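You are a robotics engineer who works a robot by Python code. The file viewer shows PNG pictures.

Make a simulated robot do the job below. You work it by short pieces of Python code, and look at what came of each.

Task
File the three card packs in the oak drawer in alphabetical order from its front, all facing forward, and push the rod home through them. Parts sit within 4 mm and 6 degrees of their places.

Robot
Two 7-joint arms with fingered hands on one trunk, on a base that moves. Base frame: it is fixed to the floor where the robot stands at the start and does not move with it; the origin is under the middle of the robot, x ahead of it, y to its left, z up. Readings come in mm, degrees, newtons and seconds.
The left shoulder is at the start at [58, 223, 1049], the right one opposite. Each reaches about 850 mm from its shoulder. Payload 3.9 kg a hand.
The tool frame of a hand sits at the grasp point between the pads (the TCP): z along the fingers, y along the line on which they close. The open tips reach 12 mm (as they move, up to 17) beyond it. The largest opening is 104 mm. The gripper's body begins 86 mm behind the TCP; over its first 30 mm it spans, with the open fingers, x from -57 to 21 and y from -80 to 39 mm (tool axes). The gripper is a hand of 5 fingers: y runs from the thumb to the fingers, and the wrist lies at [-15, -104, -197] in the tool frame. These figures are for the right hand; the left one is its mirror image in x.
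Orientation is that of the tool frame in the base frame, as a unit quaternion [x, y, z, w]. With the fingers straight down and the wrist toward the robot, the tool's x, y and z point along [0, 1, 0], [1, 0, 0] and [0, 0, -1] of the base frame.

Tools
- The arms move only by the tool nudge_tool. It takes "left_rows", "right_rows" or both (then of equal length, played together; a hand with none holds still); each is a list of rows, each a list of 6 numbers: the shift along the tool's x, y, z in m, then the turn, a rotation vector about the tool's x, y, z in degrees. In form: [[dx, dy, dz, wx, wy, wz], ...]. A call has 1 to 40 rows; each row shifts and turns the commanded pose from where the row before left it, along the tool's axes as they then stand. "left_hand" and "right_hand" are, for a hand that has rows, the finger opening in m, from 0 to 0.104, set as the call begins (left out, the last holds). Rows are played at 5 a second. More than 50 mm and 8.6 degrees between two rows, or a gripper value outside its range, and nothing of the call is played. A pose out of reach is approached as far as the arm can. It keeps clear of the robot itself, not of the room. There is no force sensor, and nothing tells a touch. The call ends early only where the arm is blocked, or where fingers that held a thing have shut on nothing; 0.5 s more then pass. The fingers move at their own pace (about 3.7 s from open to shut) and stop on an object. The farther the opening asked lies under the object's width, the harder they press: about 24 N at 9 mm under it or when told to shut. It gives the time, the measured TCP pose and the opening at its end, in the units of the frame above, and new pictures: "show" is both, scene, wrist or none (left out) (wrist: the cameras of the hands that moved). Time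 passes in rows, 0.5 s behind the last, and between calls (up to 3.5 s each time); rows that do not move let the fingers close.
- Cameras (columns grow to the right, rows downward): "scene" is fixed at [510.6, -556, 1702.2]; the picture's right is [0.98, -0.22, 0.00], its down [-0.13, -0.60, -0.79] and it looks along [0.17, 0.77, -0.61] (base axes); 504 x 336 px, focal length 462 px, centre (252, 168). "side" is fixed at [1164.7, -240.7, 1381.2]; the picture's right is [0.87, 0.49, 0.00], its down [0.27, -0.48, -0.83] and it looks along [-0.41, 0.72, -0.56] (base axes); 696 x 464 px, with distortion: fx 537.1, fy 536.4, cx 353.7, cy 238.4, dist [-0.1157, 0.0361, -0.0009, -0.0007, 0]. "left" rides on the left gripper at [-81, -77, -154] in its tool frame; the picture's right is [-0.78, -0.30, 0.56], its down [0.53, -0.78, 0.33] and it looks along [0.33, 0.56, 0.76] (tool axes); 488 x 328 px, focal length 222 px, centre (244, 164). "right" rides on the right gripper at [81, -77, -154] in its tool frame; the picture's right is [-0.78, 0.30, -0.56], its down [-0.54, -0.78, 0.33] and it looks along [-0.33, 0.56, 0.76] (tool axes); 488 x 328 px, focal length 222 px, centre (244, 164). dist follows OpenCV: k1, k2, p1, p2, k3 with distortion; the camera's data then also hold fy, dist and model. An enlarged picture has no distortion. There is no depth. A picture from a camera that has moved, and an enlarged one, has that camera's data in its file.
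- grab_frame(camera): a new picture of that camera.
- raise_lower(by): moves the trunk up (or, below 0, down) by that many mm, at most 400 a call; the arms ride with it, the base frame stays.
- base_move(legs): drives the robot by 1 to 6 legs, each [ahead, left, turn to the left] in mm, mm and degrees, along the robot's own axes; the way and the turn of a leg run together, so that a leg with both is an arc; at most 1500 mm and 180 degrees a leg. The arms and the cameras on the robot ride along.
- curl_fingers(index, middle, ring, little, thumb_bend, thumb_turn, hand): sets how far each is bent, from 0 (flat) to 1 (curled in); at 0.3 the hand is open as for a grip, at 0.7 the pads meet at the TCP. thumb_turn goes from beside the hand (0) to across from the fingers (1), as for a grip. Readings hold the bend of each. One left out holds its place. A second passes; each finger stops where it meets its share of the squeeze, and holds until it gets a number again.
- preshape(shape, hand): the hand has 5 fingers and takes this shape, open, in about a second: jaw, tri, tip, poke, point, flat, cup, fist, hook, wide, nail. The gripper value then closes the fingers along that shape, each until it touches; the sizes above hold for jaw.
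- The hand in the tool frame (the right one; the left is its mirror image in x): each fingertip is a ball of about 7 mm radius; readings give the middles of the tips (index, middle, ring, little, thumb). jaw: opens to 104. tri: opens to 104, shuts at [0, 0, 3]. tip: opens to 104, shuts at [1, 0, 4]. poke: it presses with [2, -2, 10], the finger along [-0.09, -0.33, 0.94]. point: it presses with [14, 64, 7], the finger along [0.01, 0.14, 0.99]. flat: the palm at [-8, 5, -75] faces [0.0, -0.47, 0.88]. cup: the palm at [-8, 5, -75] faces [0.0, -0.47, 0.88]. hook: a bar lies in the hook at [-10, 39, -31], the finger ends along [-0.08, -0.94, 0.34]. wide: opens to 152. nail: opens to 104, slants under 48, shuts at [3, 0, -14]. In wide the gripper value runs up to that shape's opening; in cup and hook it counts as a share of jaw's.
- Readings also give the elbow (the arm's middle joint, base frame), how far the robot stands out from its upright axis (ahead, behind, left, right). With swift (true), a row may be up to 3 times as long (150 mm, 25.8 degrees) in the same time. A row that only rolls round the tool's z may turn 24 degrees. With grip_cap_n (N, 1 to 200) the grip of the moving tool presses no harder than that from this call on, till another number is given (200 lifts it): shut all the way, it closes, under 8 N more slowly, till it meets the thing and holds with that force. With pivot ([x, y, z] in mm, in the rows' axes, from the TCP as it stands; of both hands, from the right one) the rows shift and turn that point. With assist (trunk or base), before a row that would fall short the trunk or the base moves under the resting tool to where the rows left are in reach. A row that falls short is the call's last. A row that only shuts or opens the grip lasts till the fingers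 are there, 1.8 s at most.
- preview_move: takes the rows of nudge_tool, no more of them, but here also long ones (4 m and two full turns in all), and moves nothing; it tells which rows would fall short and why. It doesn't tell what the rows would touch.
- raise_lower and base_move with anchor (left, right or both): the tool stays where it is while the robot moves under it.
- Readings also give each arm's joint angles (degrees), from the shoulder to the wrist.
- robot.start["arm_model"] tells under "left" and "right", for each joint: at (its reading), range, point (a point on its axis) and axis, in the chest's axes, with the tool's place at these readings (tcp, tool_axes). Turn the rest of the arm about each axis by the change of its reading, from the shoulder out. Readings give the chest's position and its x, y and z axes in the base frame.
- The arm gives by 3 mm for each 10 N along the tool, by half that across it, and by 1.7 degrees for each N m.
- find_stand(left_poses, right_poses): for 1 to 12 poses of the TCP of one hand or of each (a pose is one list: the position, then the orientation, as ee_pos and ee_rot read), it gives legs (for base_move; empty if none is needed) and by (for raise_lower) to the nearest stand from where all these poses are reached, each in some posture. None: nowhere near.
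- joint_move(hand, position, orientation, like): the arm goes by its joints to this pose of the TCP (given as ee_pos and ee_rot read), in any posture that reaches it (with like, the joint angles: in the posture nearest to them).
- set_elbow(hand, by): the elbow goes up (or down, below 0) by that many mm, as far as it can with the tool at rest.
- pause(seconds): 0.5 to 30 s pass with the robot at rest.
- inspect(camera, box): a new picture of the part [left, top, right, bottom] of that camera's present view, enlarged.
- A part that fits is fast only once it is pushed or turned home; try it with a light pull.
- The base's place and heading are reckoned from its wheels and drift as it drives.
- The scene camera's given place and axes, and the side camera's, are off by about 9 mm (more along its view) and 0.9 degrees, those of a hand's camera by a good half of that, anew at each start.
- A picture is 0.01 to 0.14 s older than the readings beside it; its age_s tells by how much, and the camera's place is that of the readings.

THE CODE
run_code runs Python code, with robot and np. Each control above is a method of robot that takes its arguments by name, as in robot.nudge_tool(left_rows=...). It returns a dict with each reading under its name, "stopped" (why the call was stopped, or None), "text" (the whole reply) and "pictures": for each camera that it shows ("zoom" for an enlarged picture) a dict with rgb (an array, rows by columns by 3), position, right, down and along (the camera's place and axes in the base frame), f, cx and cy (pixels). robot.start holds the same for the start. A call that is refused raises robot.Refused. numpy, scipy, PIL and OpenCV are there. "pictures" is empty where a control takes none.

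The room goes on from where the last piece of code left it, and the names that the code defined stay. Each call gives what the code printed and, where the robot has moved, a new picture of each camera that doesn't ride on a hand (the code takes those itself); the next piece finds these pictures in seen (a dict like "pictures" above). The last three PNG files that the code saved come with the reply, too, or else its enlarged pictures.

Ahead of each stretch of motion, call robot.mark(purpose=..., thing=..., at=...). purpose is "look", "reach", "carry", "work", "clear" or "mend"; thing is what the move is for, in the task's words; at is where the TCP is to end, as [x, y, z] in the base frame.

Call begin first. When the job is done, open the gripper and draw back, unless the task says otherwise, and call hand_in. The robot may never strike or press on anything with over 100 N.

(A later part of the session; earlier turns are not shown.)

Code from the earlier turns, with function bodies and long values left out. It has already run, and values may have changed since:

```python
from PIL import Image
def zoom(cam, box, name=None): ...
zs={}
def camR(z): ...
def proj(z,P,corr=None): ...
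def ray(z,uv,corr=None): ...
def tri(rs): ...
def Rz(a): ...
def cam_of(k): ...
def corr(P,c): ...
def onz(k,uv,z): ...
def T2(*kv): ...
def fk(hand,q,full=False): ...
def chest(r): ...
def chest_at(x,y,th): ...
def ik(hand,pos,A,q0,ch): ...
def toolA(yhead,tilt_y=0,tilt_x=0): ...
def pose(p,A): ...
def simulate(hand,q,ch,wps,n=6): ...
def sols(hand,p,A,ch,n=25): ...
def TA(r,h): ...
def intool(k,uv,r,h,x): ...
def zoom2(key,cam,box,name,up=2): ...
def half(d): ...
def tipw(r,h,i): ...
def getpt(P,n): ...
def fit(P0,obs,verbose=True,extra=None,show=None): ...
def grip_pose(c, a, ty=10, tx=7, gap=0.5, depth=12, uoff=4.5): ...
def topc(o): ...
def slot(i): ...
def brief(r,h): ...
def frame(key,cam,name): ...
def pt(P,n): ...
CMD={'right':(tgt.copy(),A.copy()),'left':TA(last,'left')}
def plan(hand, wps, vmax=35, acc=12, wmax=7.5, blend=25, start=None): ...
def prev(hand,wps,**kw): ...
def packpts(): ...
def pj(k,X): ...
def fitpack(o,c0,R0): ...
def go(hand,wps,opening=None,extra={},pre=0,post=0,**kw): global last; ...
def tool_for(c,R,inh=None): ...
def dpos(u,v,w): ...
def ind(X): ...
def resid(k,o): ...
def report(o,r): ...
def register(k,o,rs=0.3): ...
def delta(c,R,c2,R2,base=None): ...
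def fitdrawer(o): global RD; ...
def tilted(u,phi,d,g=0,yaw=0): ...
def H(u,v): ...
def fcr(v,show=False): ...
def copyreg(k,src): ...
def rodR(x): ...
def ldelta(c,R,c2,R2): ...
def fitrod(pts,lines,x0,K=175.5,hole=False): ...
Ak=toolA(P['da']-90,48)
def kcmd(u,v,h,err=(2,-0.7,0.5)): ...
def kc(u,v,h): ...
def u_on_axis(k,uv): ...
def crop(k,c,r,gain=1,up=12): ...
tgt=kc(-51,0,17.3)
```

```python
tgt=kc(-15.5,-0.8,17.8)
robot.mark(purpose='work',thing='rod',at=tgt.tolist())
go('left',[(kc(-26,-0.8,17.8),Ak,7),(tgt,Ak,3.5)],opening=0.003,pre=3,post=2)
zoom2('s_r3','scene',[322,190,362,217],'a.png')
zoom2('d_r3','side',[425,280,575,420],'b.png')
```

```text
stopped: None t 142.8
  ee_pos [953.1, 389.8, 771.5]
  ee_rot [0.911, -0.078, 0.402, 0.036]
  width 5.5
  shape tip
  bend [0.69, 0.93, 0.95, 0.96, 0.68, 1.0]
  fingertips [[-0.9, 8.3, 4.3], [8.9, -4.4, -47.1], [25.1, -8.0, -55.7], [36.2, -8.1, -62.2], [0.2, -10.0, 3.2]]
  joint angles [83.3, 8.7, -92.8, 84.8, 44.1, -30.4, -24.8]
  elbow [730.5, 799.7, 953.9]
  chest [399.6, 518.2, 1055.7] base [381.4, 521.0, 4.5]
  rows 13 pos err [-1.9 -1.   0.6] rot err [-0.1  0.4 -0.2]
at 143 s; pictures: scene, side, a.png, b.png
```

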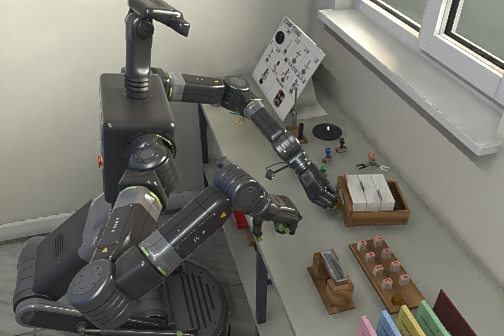

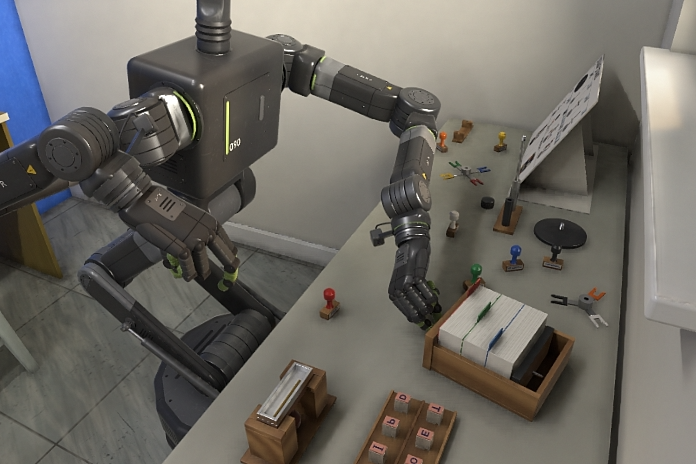

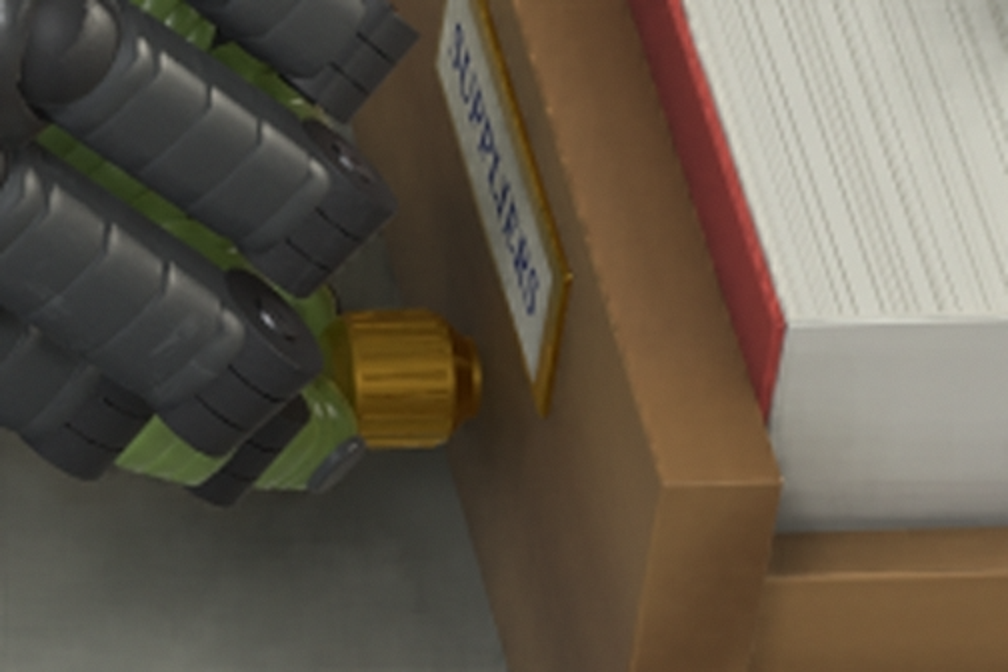

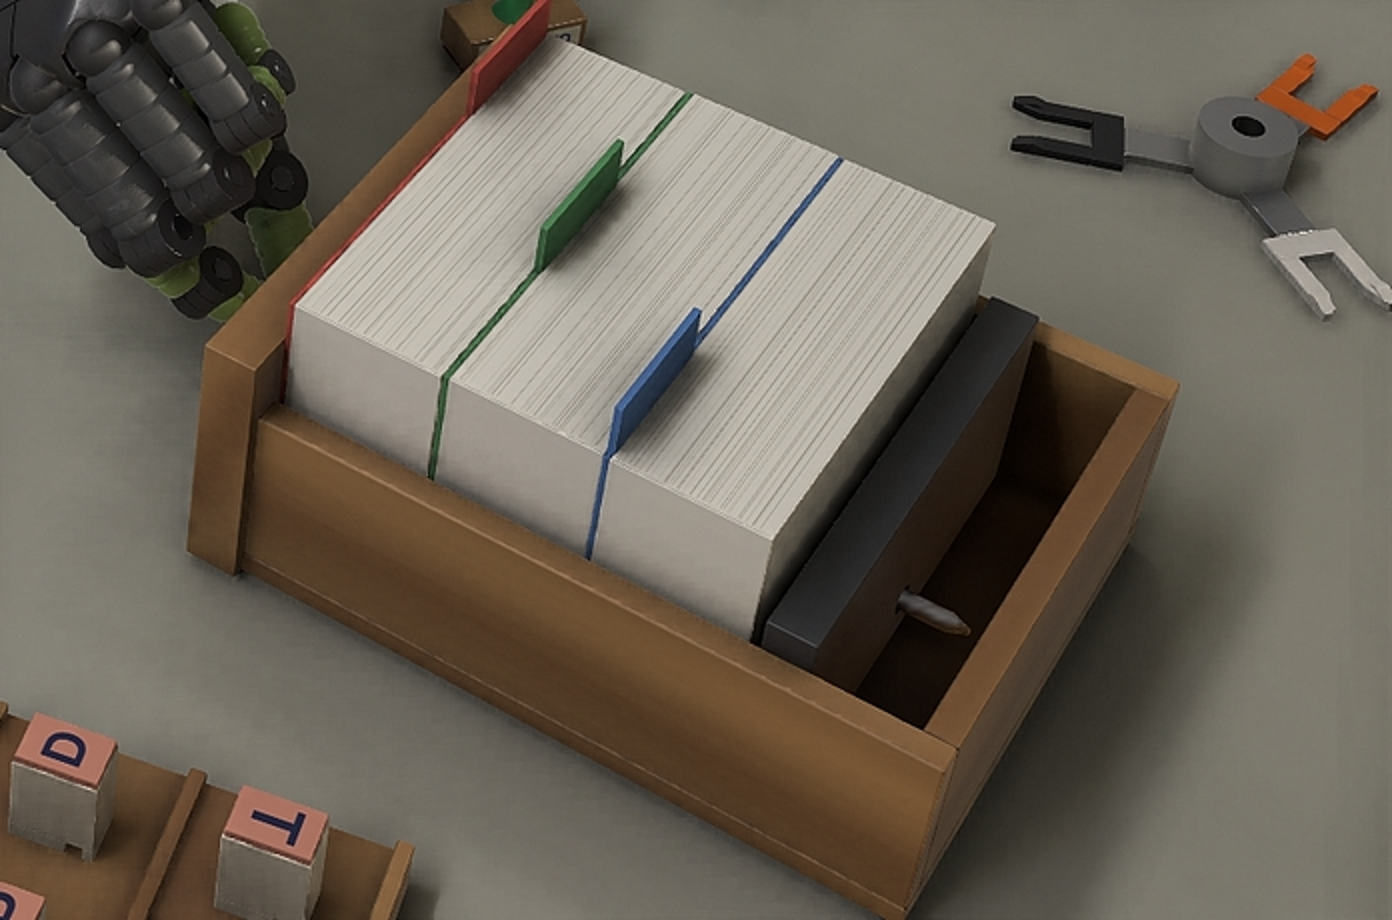

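```python
import cv2
def crop(k,cx,cy,w,h,s):
    M=np.array([[s,0,-(cx-w/2)*s],[0,s,-(cy-h/2)*s]],float)
    im=cv2.warpAffine(zs[k]['rgb'],M,(int(w*s),int(h*s)),flags=cv2.INTER_CUBIC).astype(float)
    return np.clip(255*(im/255)**0.6,0,255).astype(np.uint8)
def shift(k0,k1,box):
    x0,y0,x1,y1=box
    a=cv2.cvtColor(zs[k0]['rgb'],cv2.COLOR_RGB2GRAY).astype(np.float32)[y0:y1,x0:x1]; b=cv2.cvtColor(zs[k1]['rgb'],cv2.COLOR_RGB2GRAY).astype(np.float32)[y0:y1,x0:x1]
    (dx,dy),_=cv2.phaseCorrelate(a,b,cv2.createHanningWindow((x1-x0,y1-y0),cv2.CV_32F)); return dx,dy
top=[];bot=[]
for k in ['d_49','d_53','d_r3']:
    dx,dy=shift('d_49',k,(370,130,600,290)); print(k,dx,dy)
    top.append(crop(k,460+dx,303+dy,56,42,8))
for k in ['s_50','s_53','s_r3']:
    dx,dy=shift('s_50',k,(245,60,420,300)); print(k,dx,dy)
    bot.append(crop(k,190+dx,189+dy,112,84,4))
Image.fromarray(np.vstack([np.hstack(top),np.hstack(bot)])).save('a.png')
```

```text
d_49 0.0 0.0
d_53 -0.06635989752911087 0.029769134194864932
d_r3 4.602545647571091 1.840607441333617
s_50 1.4210854715202004e-14 0.0
s_53 0.03800367835599161 0.03070082779039751
s_r3 9.225823574030613 -0.19128056716914443
at 143 s; pictures: a.png
```

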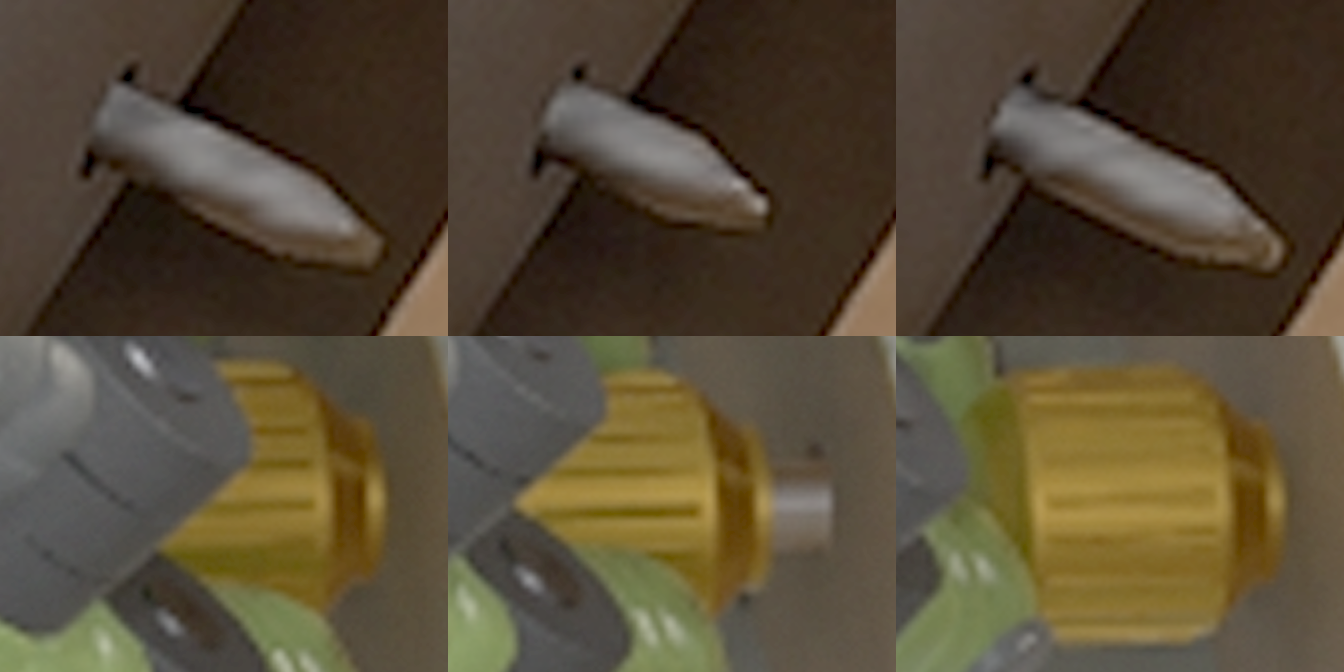

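```python
ims=[]
for k in ['s_49b','s_50','s_51','s_52','s_53','s_r3']:
    dx,dy=shift('s_50',k,(245,60,420,300))
    im=crop(k,190+dx,189+dy,112,84,4).copy()
    cv2.line(im,(300,84),(447,84),(255,0,0),1); cv2.line(im,(300,244),(447,244),(255,0,0),1); cv2.line(im,(200,26),(447,26),(0,255,255),1)
    cv2.putText(im,k,(5,20),0,0.7,(255,255,255),2); ims.append(im)
Image.fromarray(np.vstack([np.hstack(ims[:3]),np.hstack(ims[3:])])).save('a.png')
```

```text
at 143 s; pictures: a.png
```

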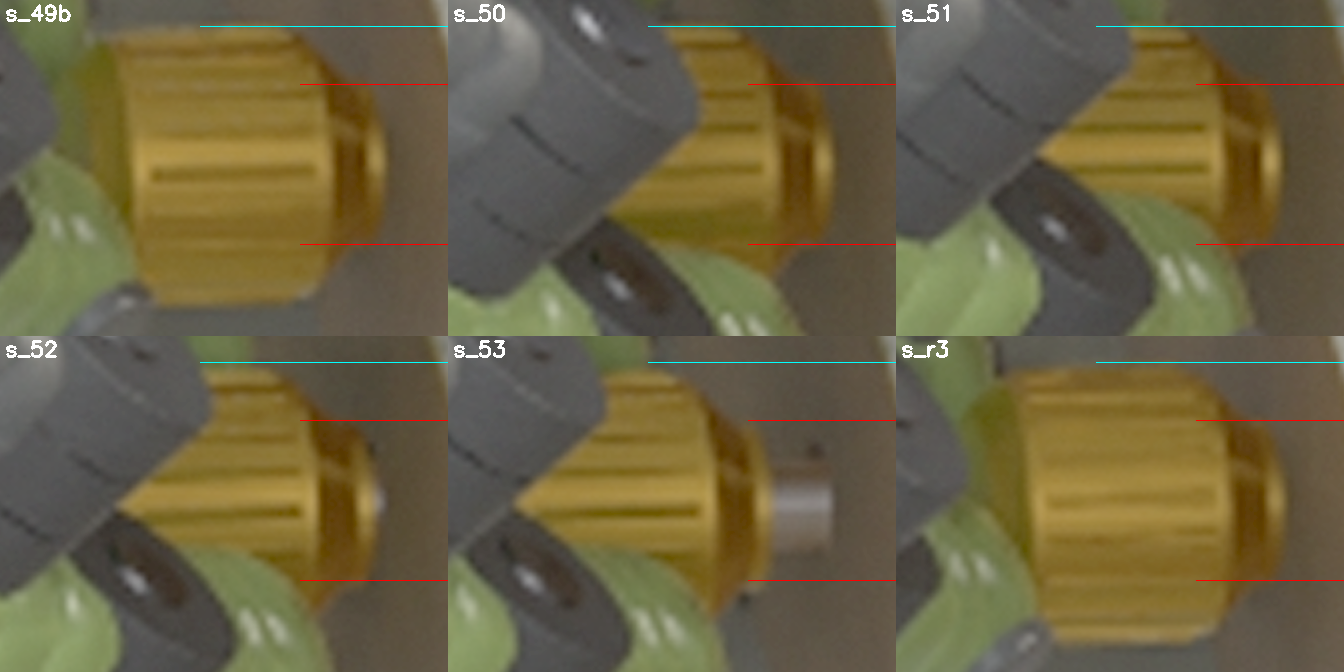

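```python
tgt=kc(-48,2,26)
robot.mark(purpose='clear',thing='rod',at=tgt.tolist())
go('left',[(kc(-28,-0.5,18),Ak,8),(tgt,Ak,16)])
zoom2('s_r4','scene',[322,190,362,217],'b.png')
zoom2('d_r4','side',[425,280,575,420],'c.png')
ims=[]
for k in ['s_50','s_53','s_r4']:
    dx,dy=shift('s_50',k,(245,60,420,300)); print(k,dx,dy)
    im=crop(k,190+dx,189+dy,112,84,4).copy()
    cv2.line(im,(300,84),(447,84),(255,0,0),1); cv2.line(im,(300,244),(447,244),(255,0,0),1); cv2.line(im,(200,26),(447,26),(0,255,255),1)
    cv2.putText(im,k,(5,20),0,0.7,(255,255,255),2); ims.append(im)
for k in ['d_49','d_53','d_r4']:
    dx,dy=shift('d_49',k,(370,130,600,290)); print(k,dx,dy)
    ims.append(crop(k,460+dx,303+dy,56,42,8))
Image.fromarray(np.vstack([np.hstack(ims[:3]),np.hstack(ims[3:])])).save('a.png')
```

```text
stopped: None t 144.4
  ee_pos [924.6, 399.4, 780.0]
  ee_rot [0.911, -0.076, 0.404, 0.035]
  width 5.0
  shape tip
  bend [0.68, 0.93, 0.95, 0.96, 0.68, 1.0]
  fingertips [[-0.6, 9.7, 3.8], [8.9, -4.4, -47.1], [25.1, -8.0, -55.7], [36.2, -8.1, -62.2], [-0.6, -9.1, 3.2]]
  joint angles [82.0, 12.0, -91.4, 93.7, 37.7, -35.5, -19.2]
  elbow [723.5, 821.1, 949.5]
  chest [399.7, 519.7, 1055.0] base [381.5, 521.0, 4.5]
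  rows 5 pos err [1.2 0.4 0.9] rot err [-0.1  0.2  0. ]
s_50 1.4210854715202004e-14 0.0
s_53 0.03800367835599161 0.03070082779039751
s_r4 9.27693599389599 -0.12187951607297975
d_49 0.0 0.0
d_53 -0.06635989752911087 0.029769134194864932
d_r4 4.610599469826866 1.8565735969117156
at 144 s; pictures: scene, side, b.png, c.png, a.png
```

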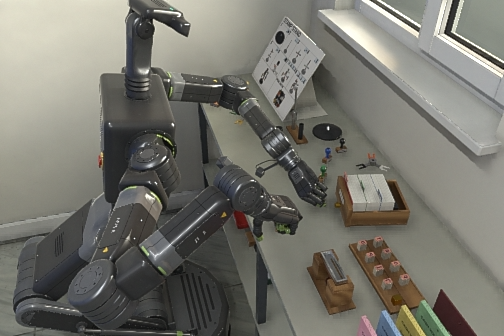

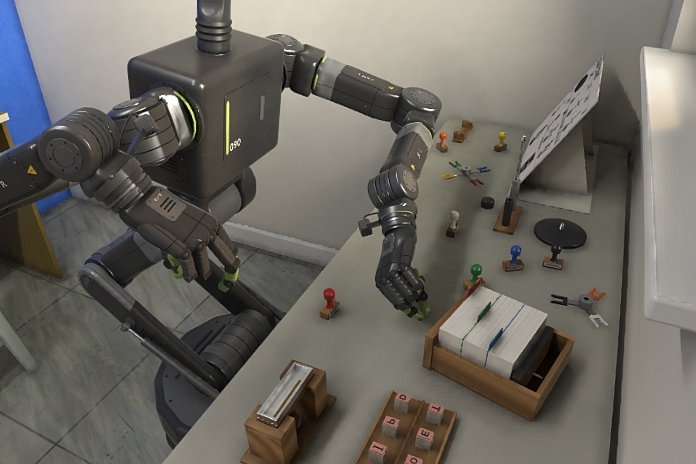

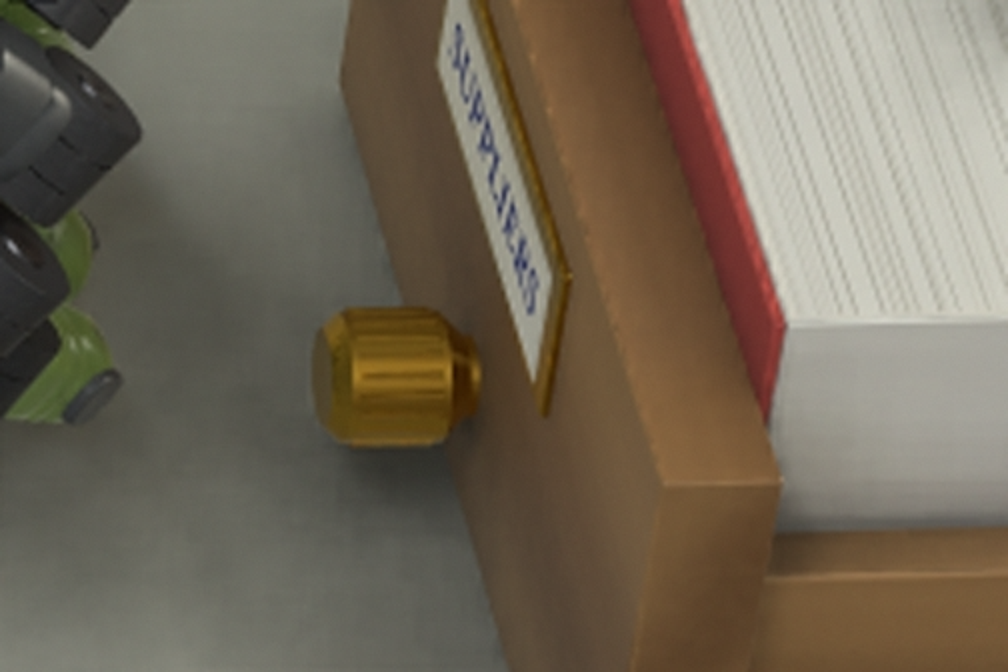

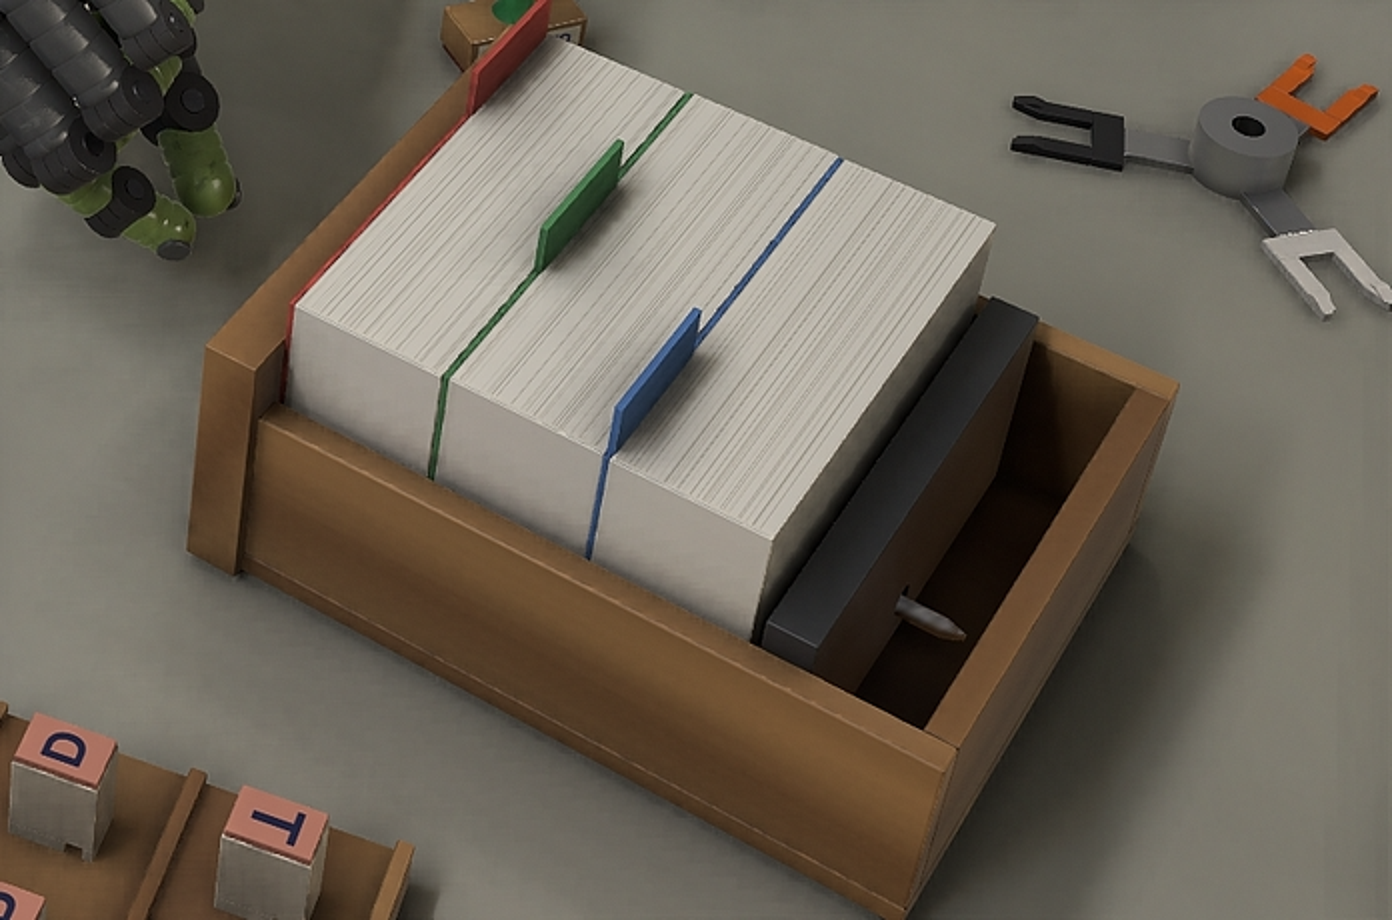

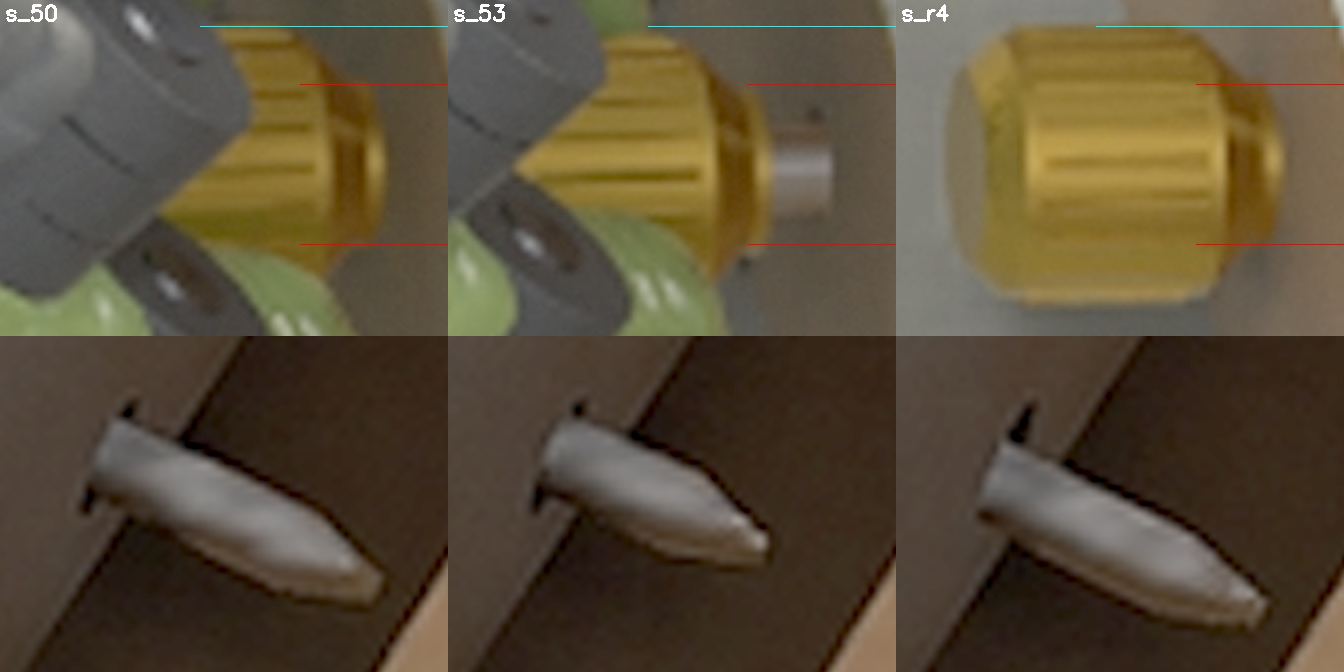

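```python
tgt=np.array([820.,470.,900.])
wps=[(tgt,Ak,32)]
rows,_=plan('left',wps)
r=robot.preview_move(left_rows=rows); print(r['text'][:400])
if 'short' not in r['text'] or 'none' in r['text'].lower() or 'no row' in r['text'].lower():
    robot.mark(purpose='clear',thing='rod',at=tgt.tolist())
    go('left',wps,opening=0.05)
    zoom2('s_f','scene',[310,160,430,240],'a.png')
    zoom2('d_f','side',[300,180,620,440],'b.png')
    zoom2('r_f','right',[110,0,250,100],'c.png')
```

```text
every row is in reach
left fingertips at the last pose, as now bent (base frame): [[821.0, 461.0, 898.0], [793.0, 479.0, 939.0], [798.0, 481.0, 956.0], [800.0, 481.0, 969.0], [824.0, 478.0, 899.0]]
stopped: None t 146.7
  ee_pos [820.7, 470.7, 901.3]
  ee_rot [0.91, -0.077, 0.406, 0.033]
  width 49.5
  shape tip
  bend [0.51, 0.93, 0.95, 0.96, 0.5, 1.0]
  fingertips [[-0.4, 31.5, 4.6], [8.9, -4.4, -47.1], [25.1, -8.0, -55.7], [36.2, -8.1, -62.2], [-0.1, -33.2, 4.1]]
  joint angles [91.3, 26.7, -82.9, 126.8, 44.3, -54.8, -10.3]
  elbow [708.3, 897.6, 1004.5]
  chest [399.3, 520.2, 1055.0] base [381.4, 521.0, 4.5]
  rows 9 pos err [0.7 0.7 1.3] rot err [ 0.1 -0.1  0. ]
at 147 s; pictures: scene, side, a.png, b.png, c.png
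```

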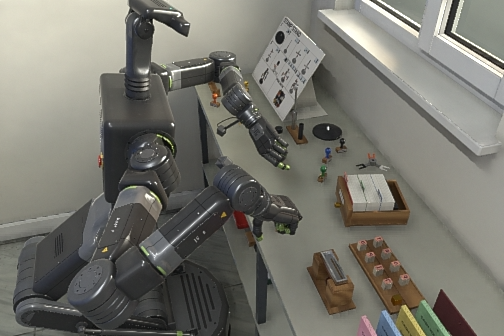

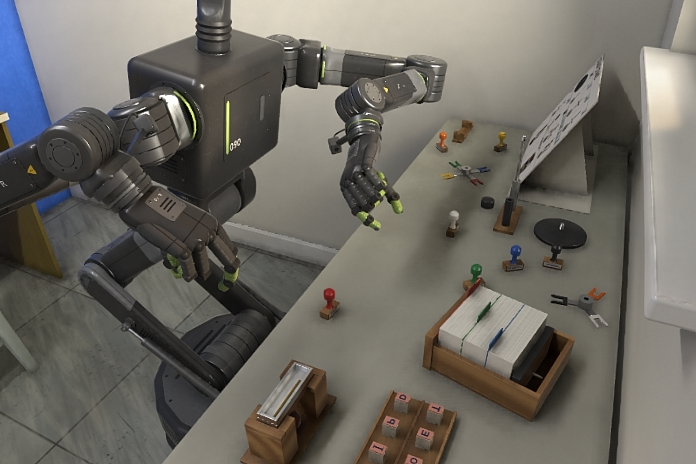

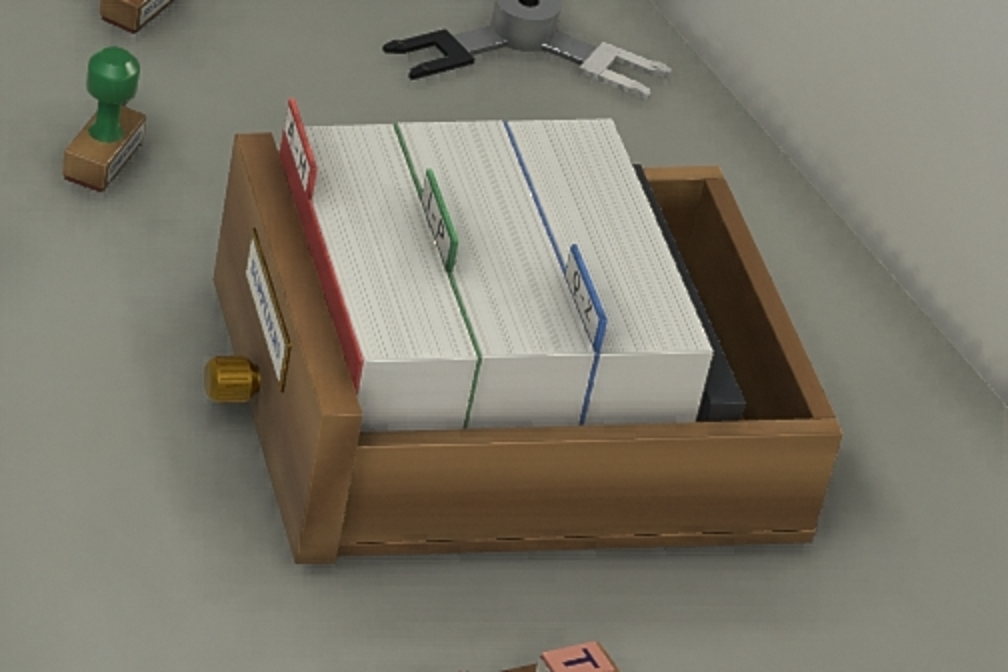

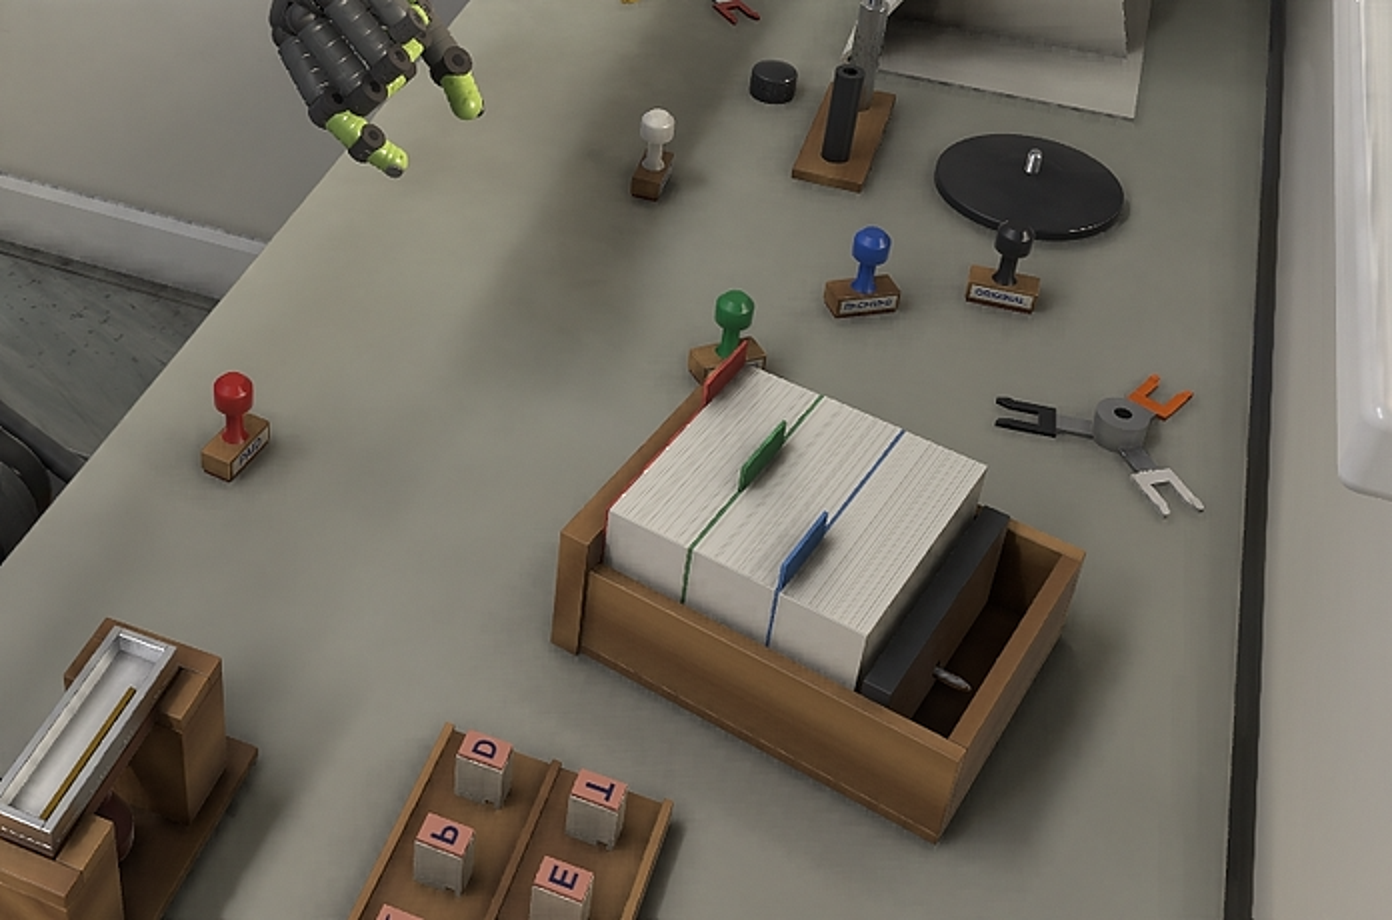

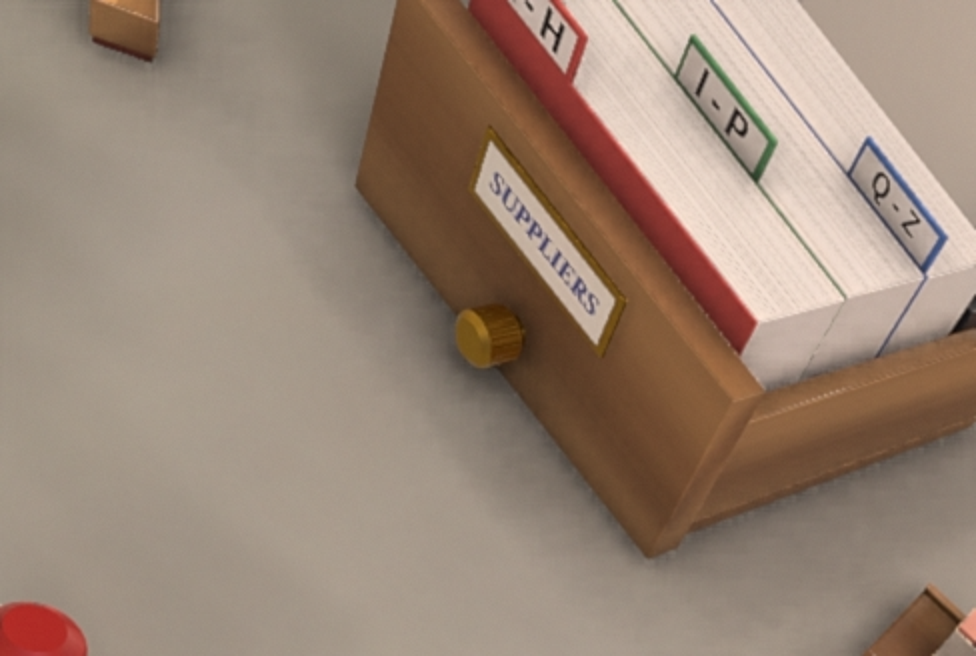

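Request:
hand_in()

```text
Handed in.
```

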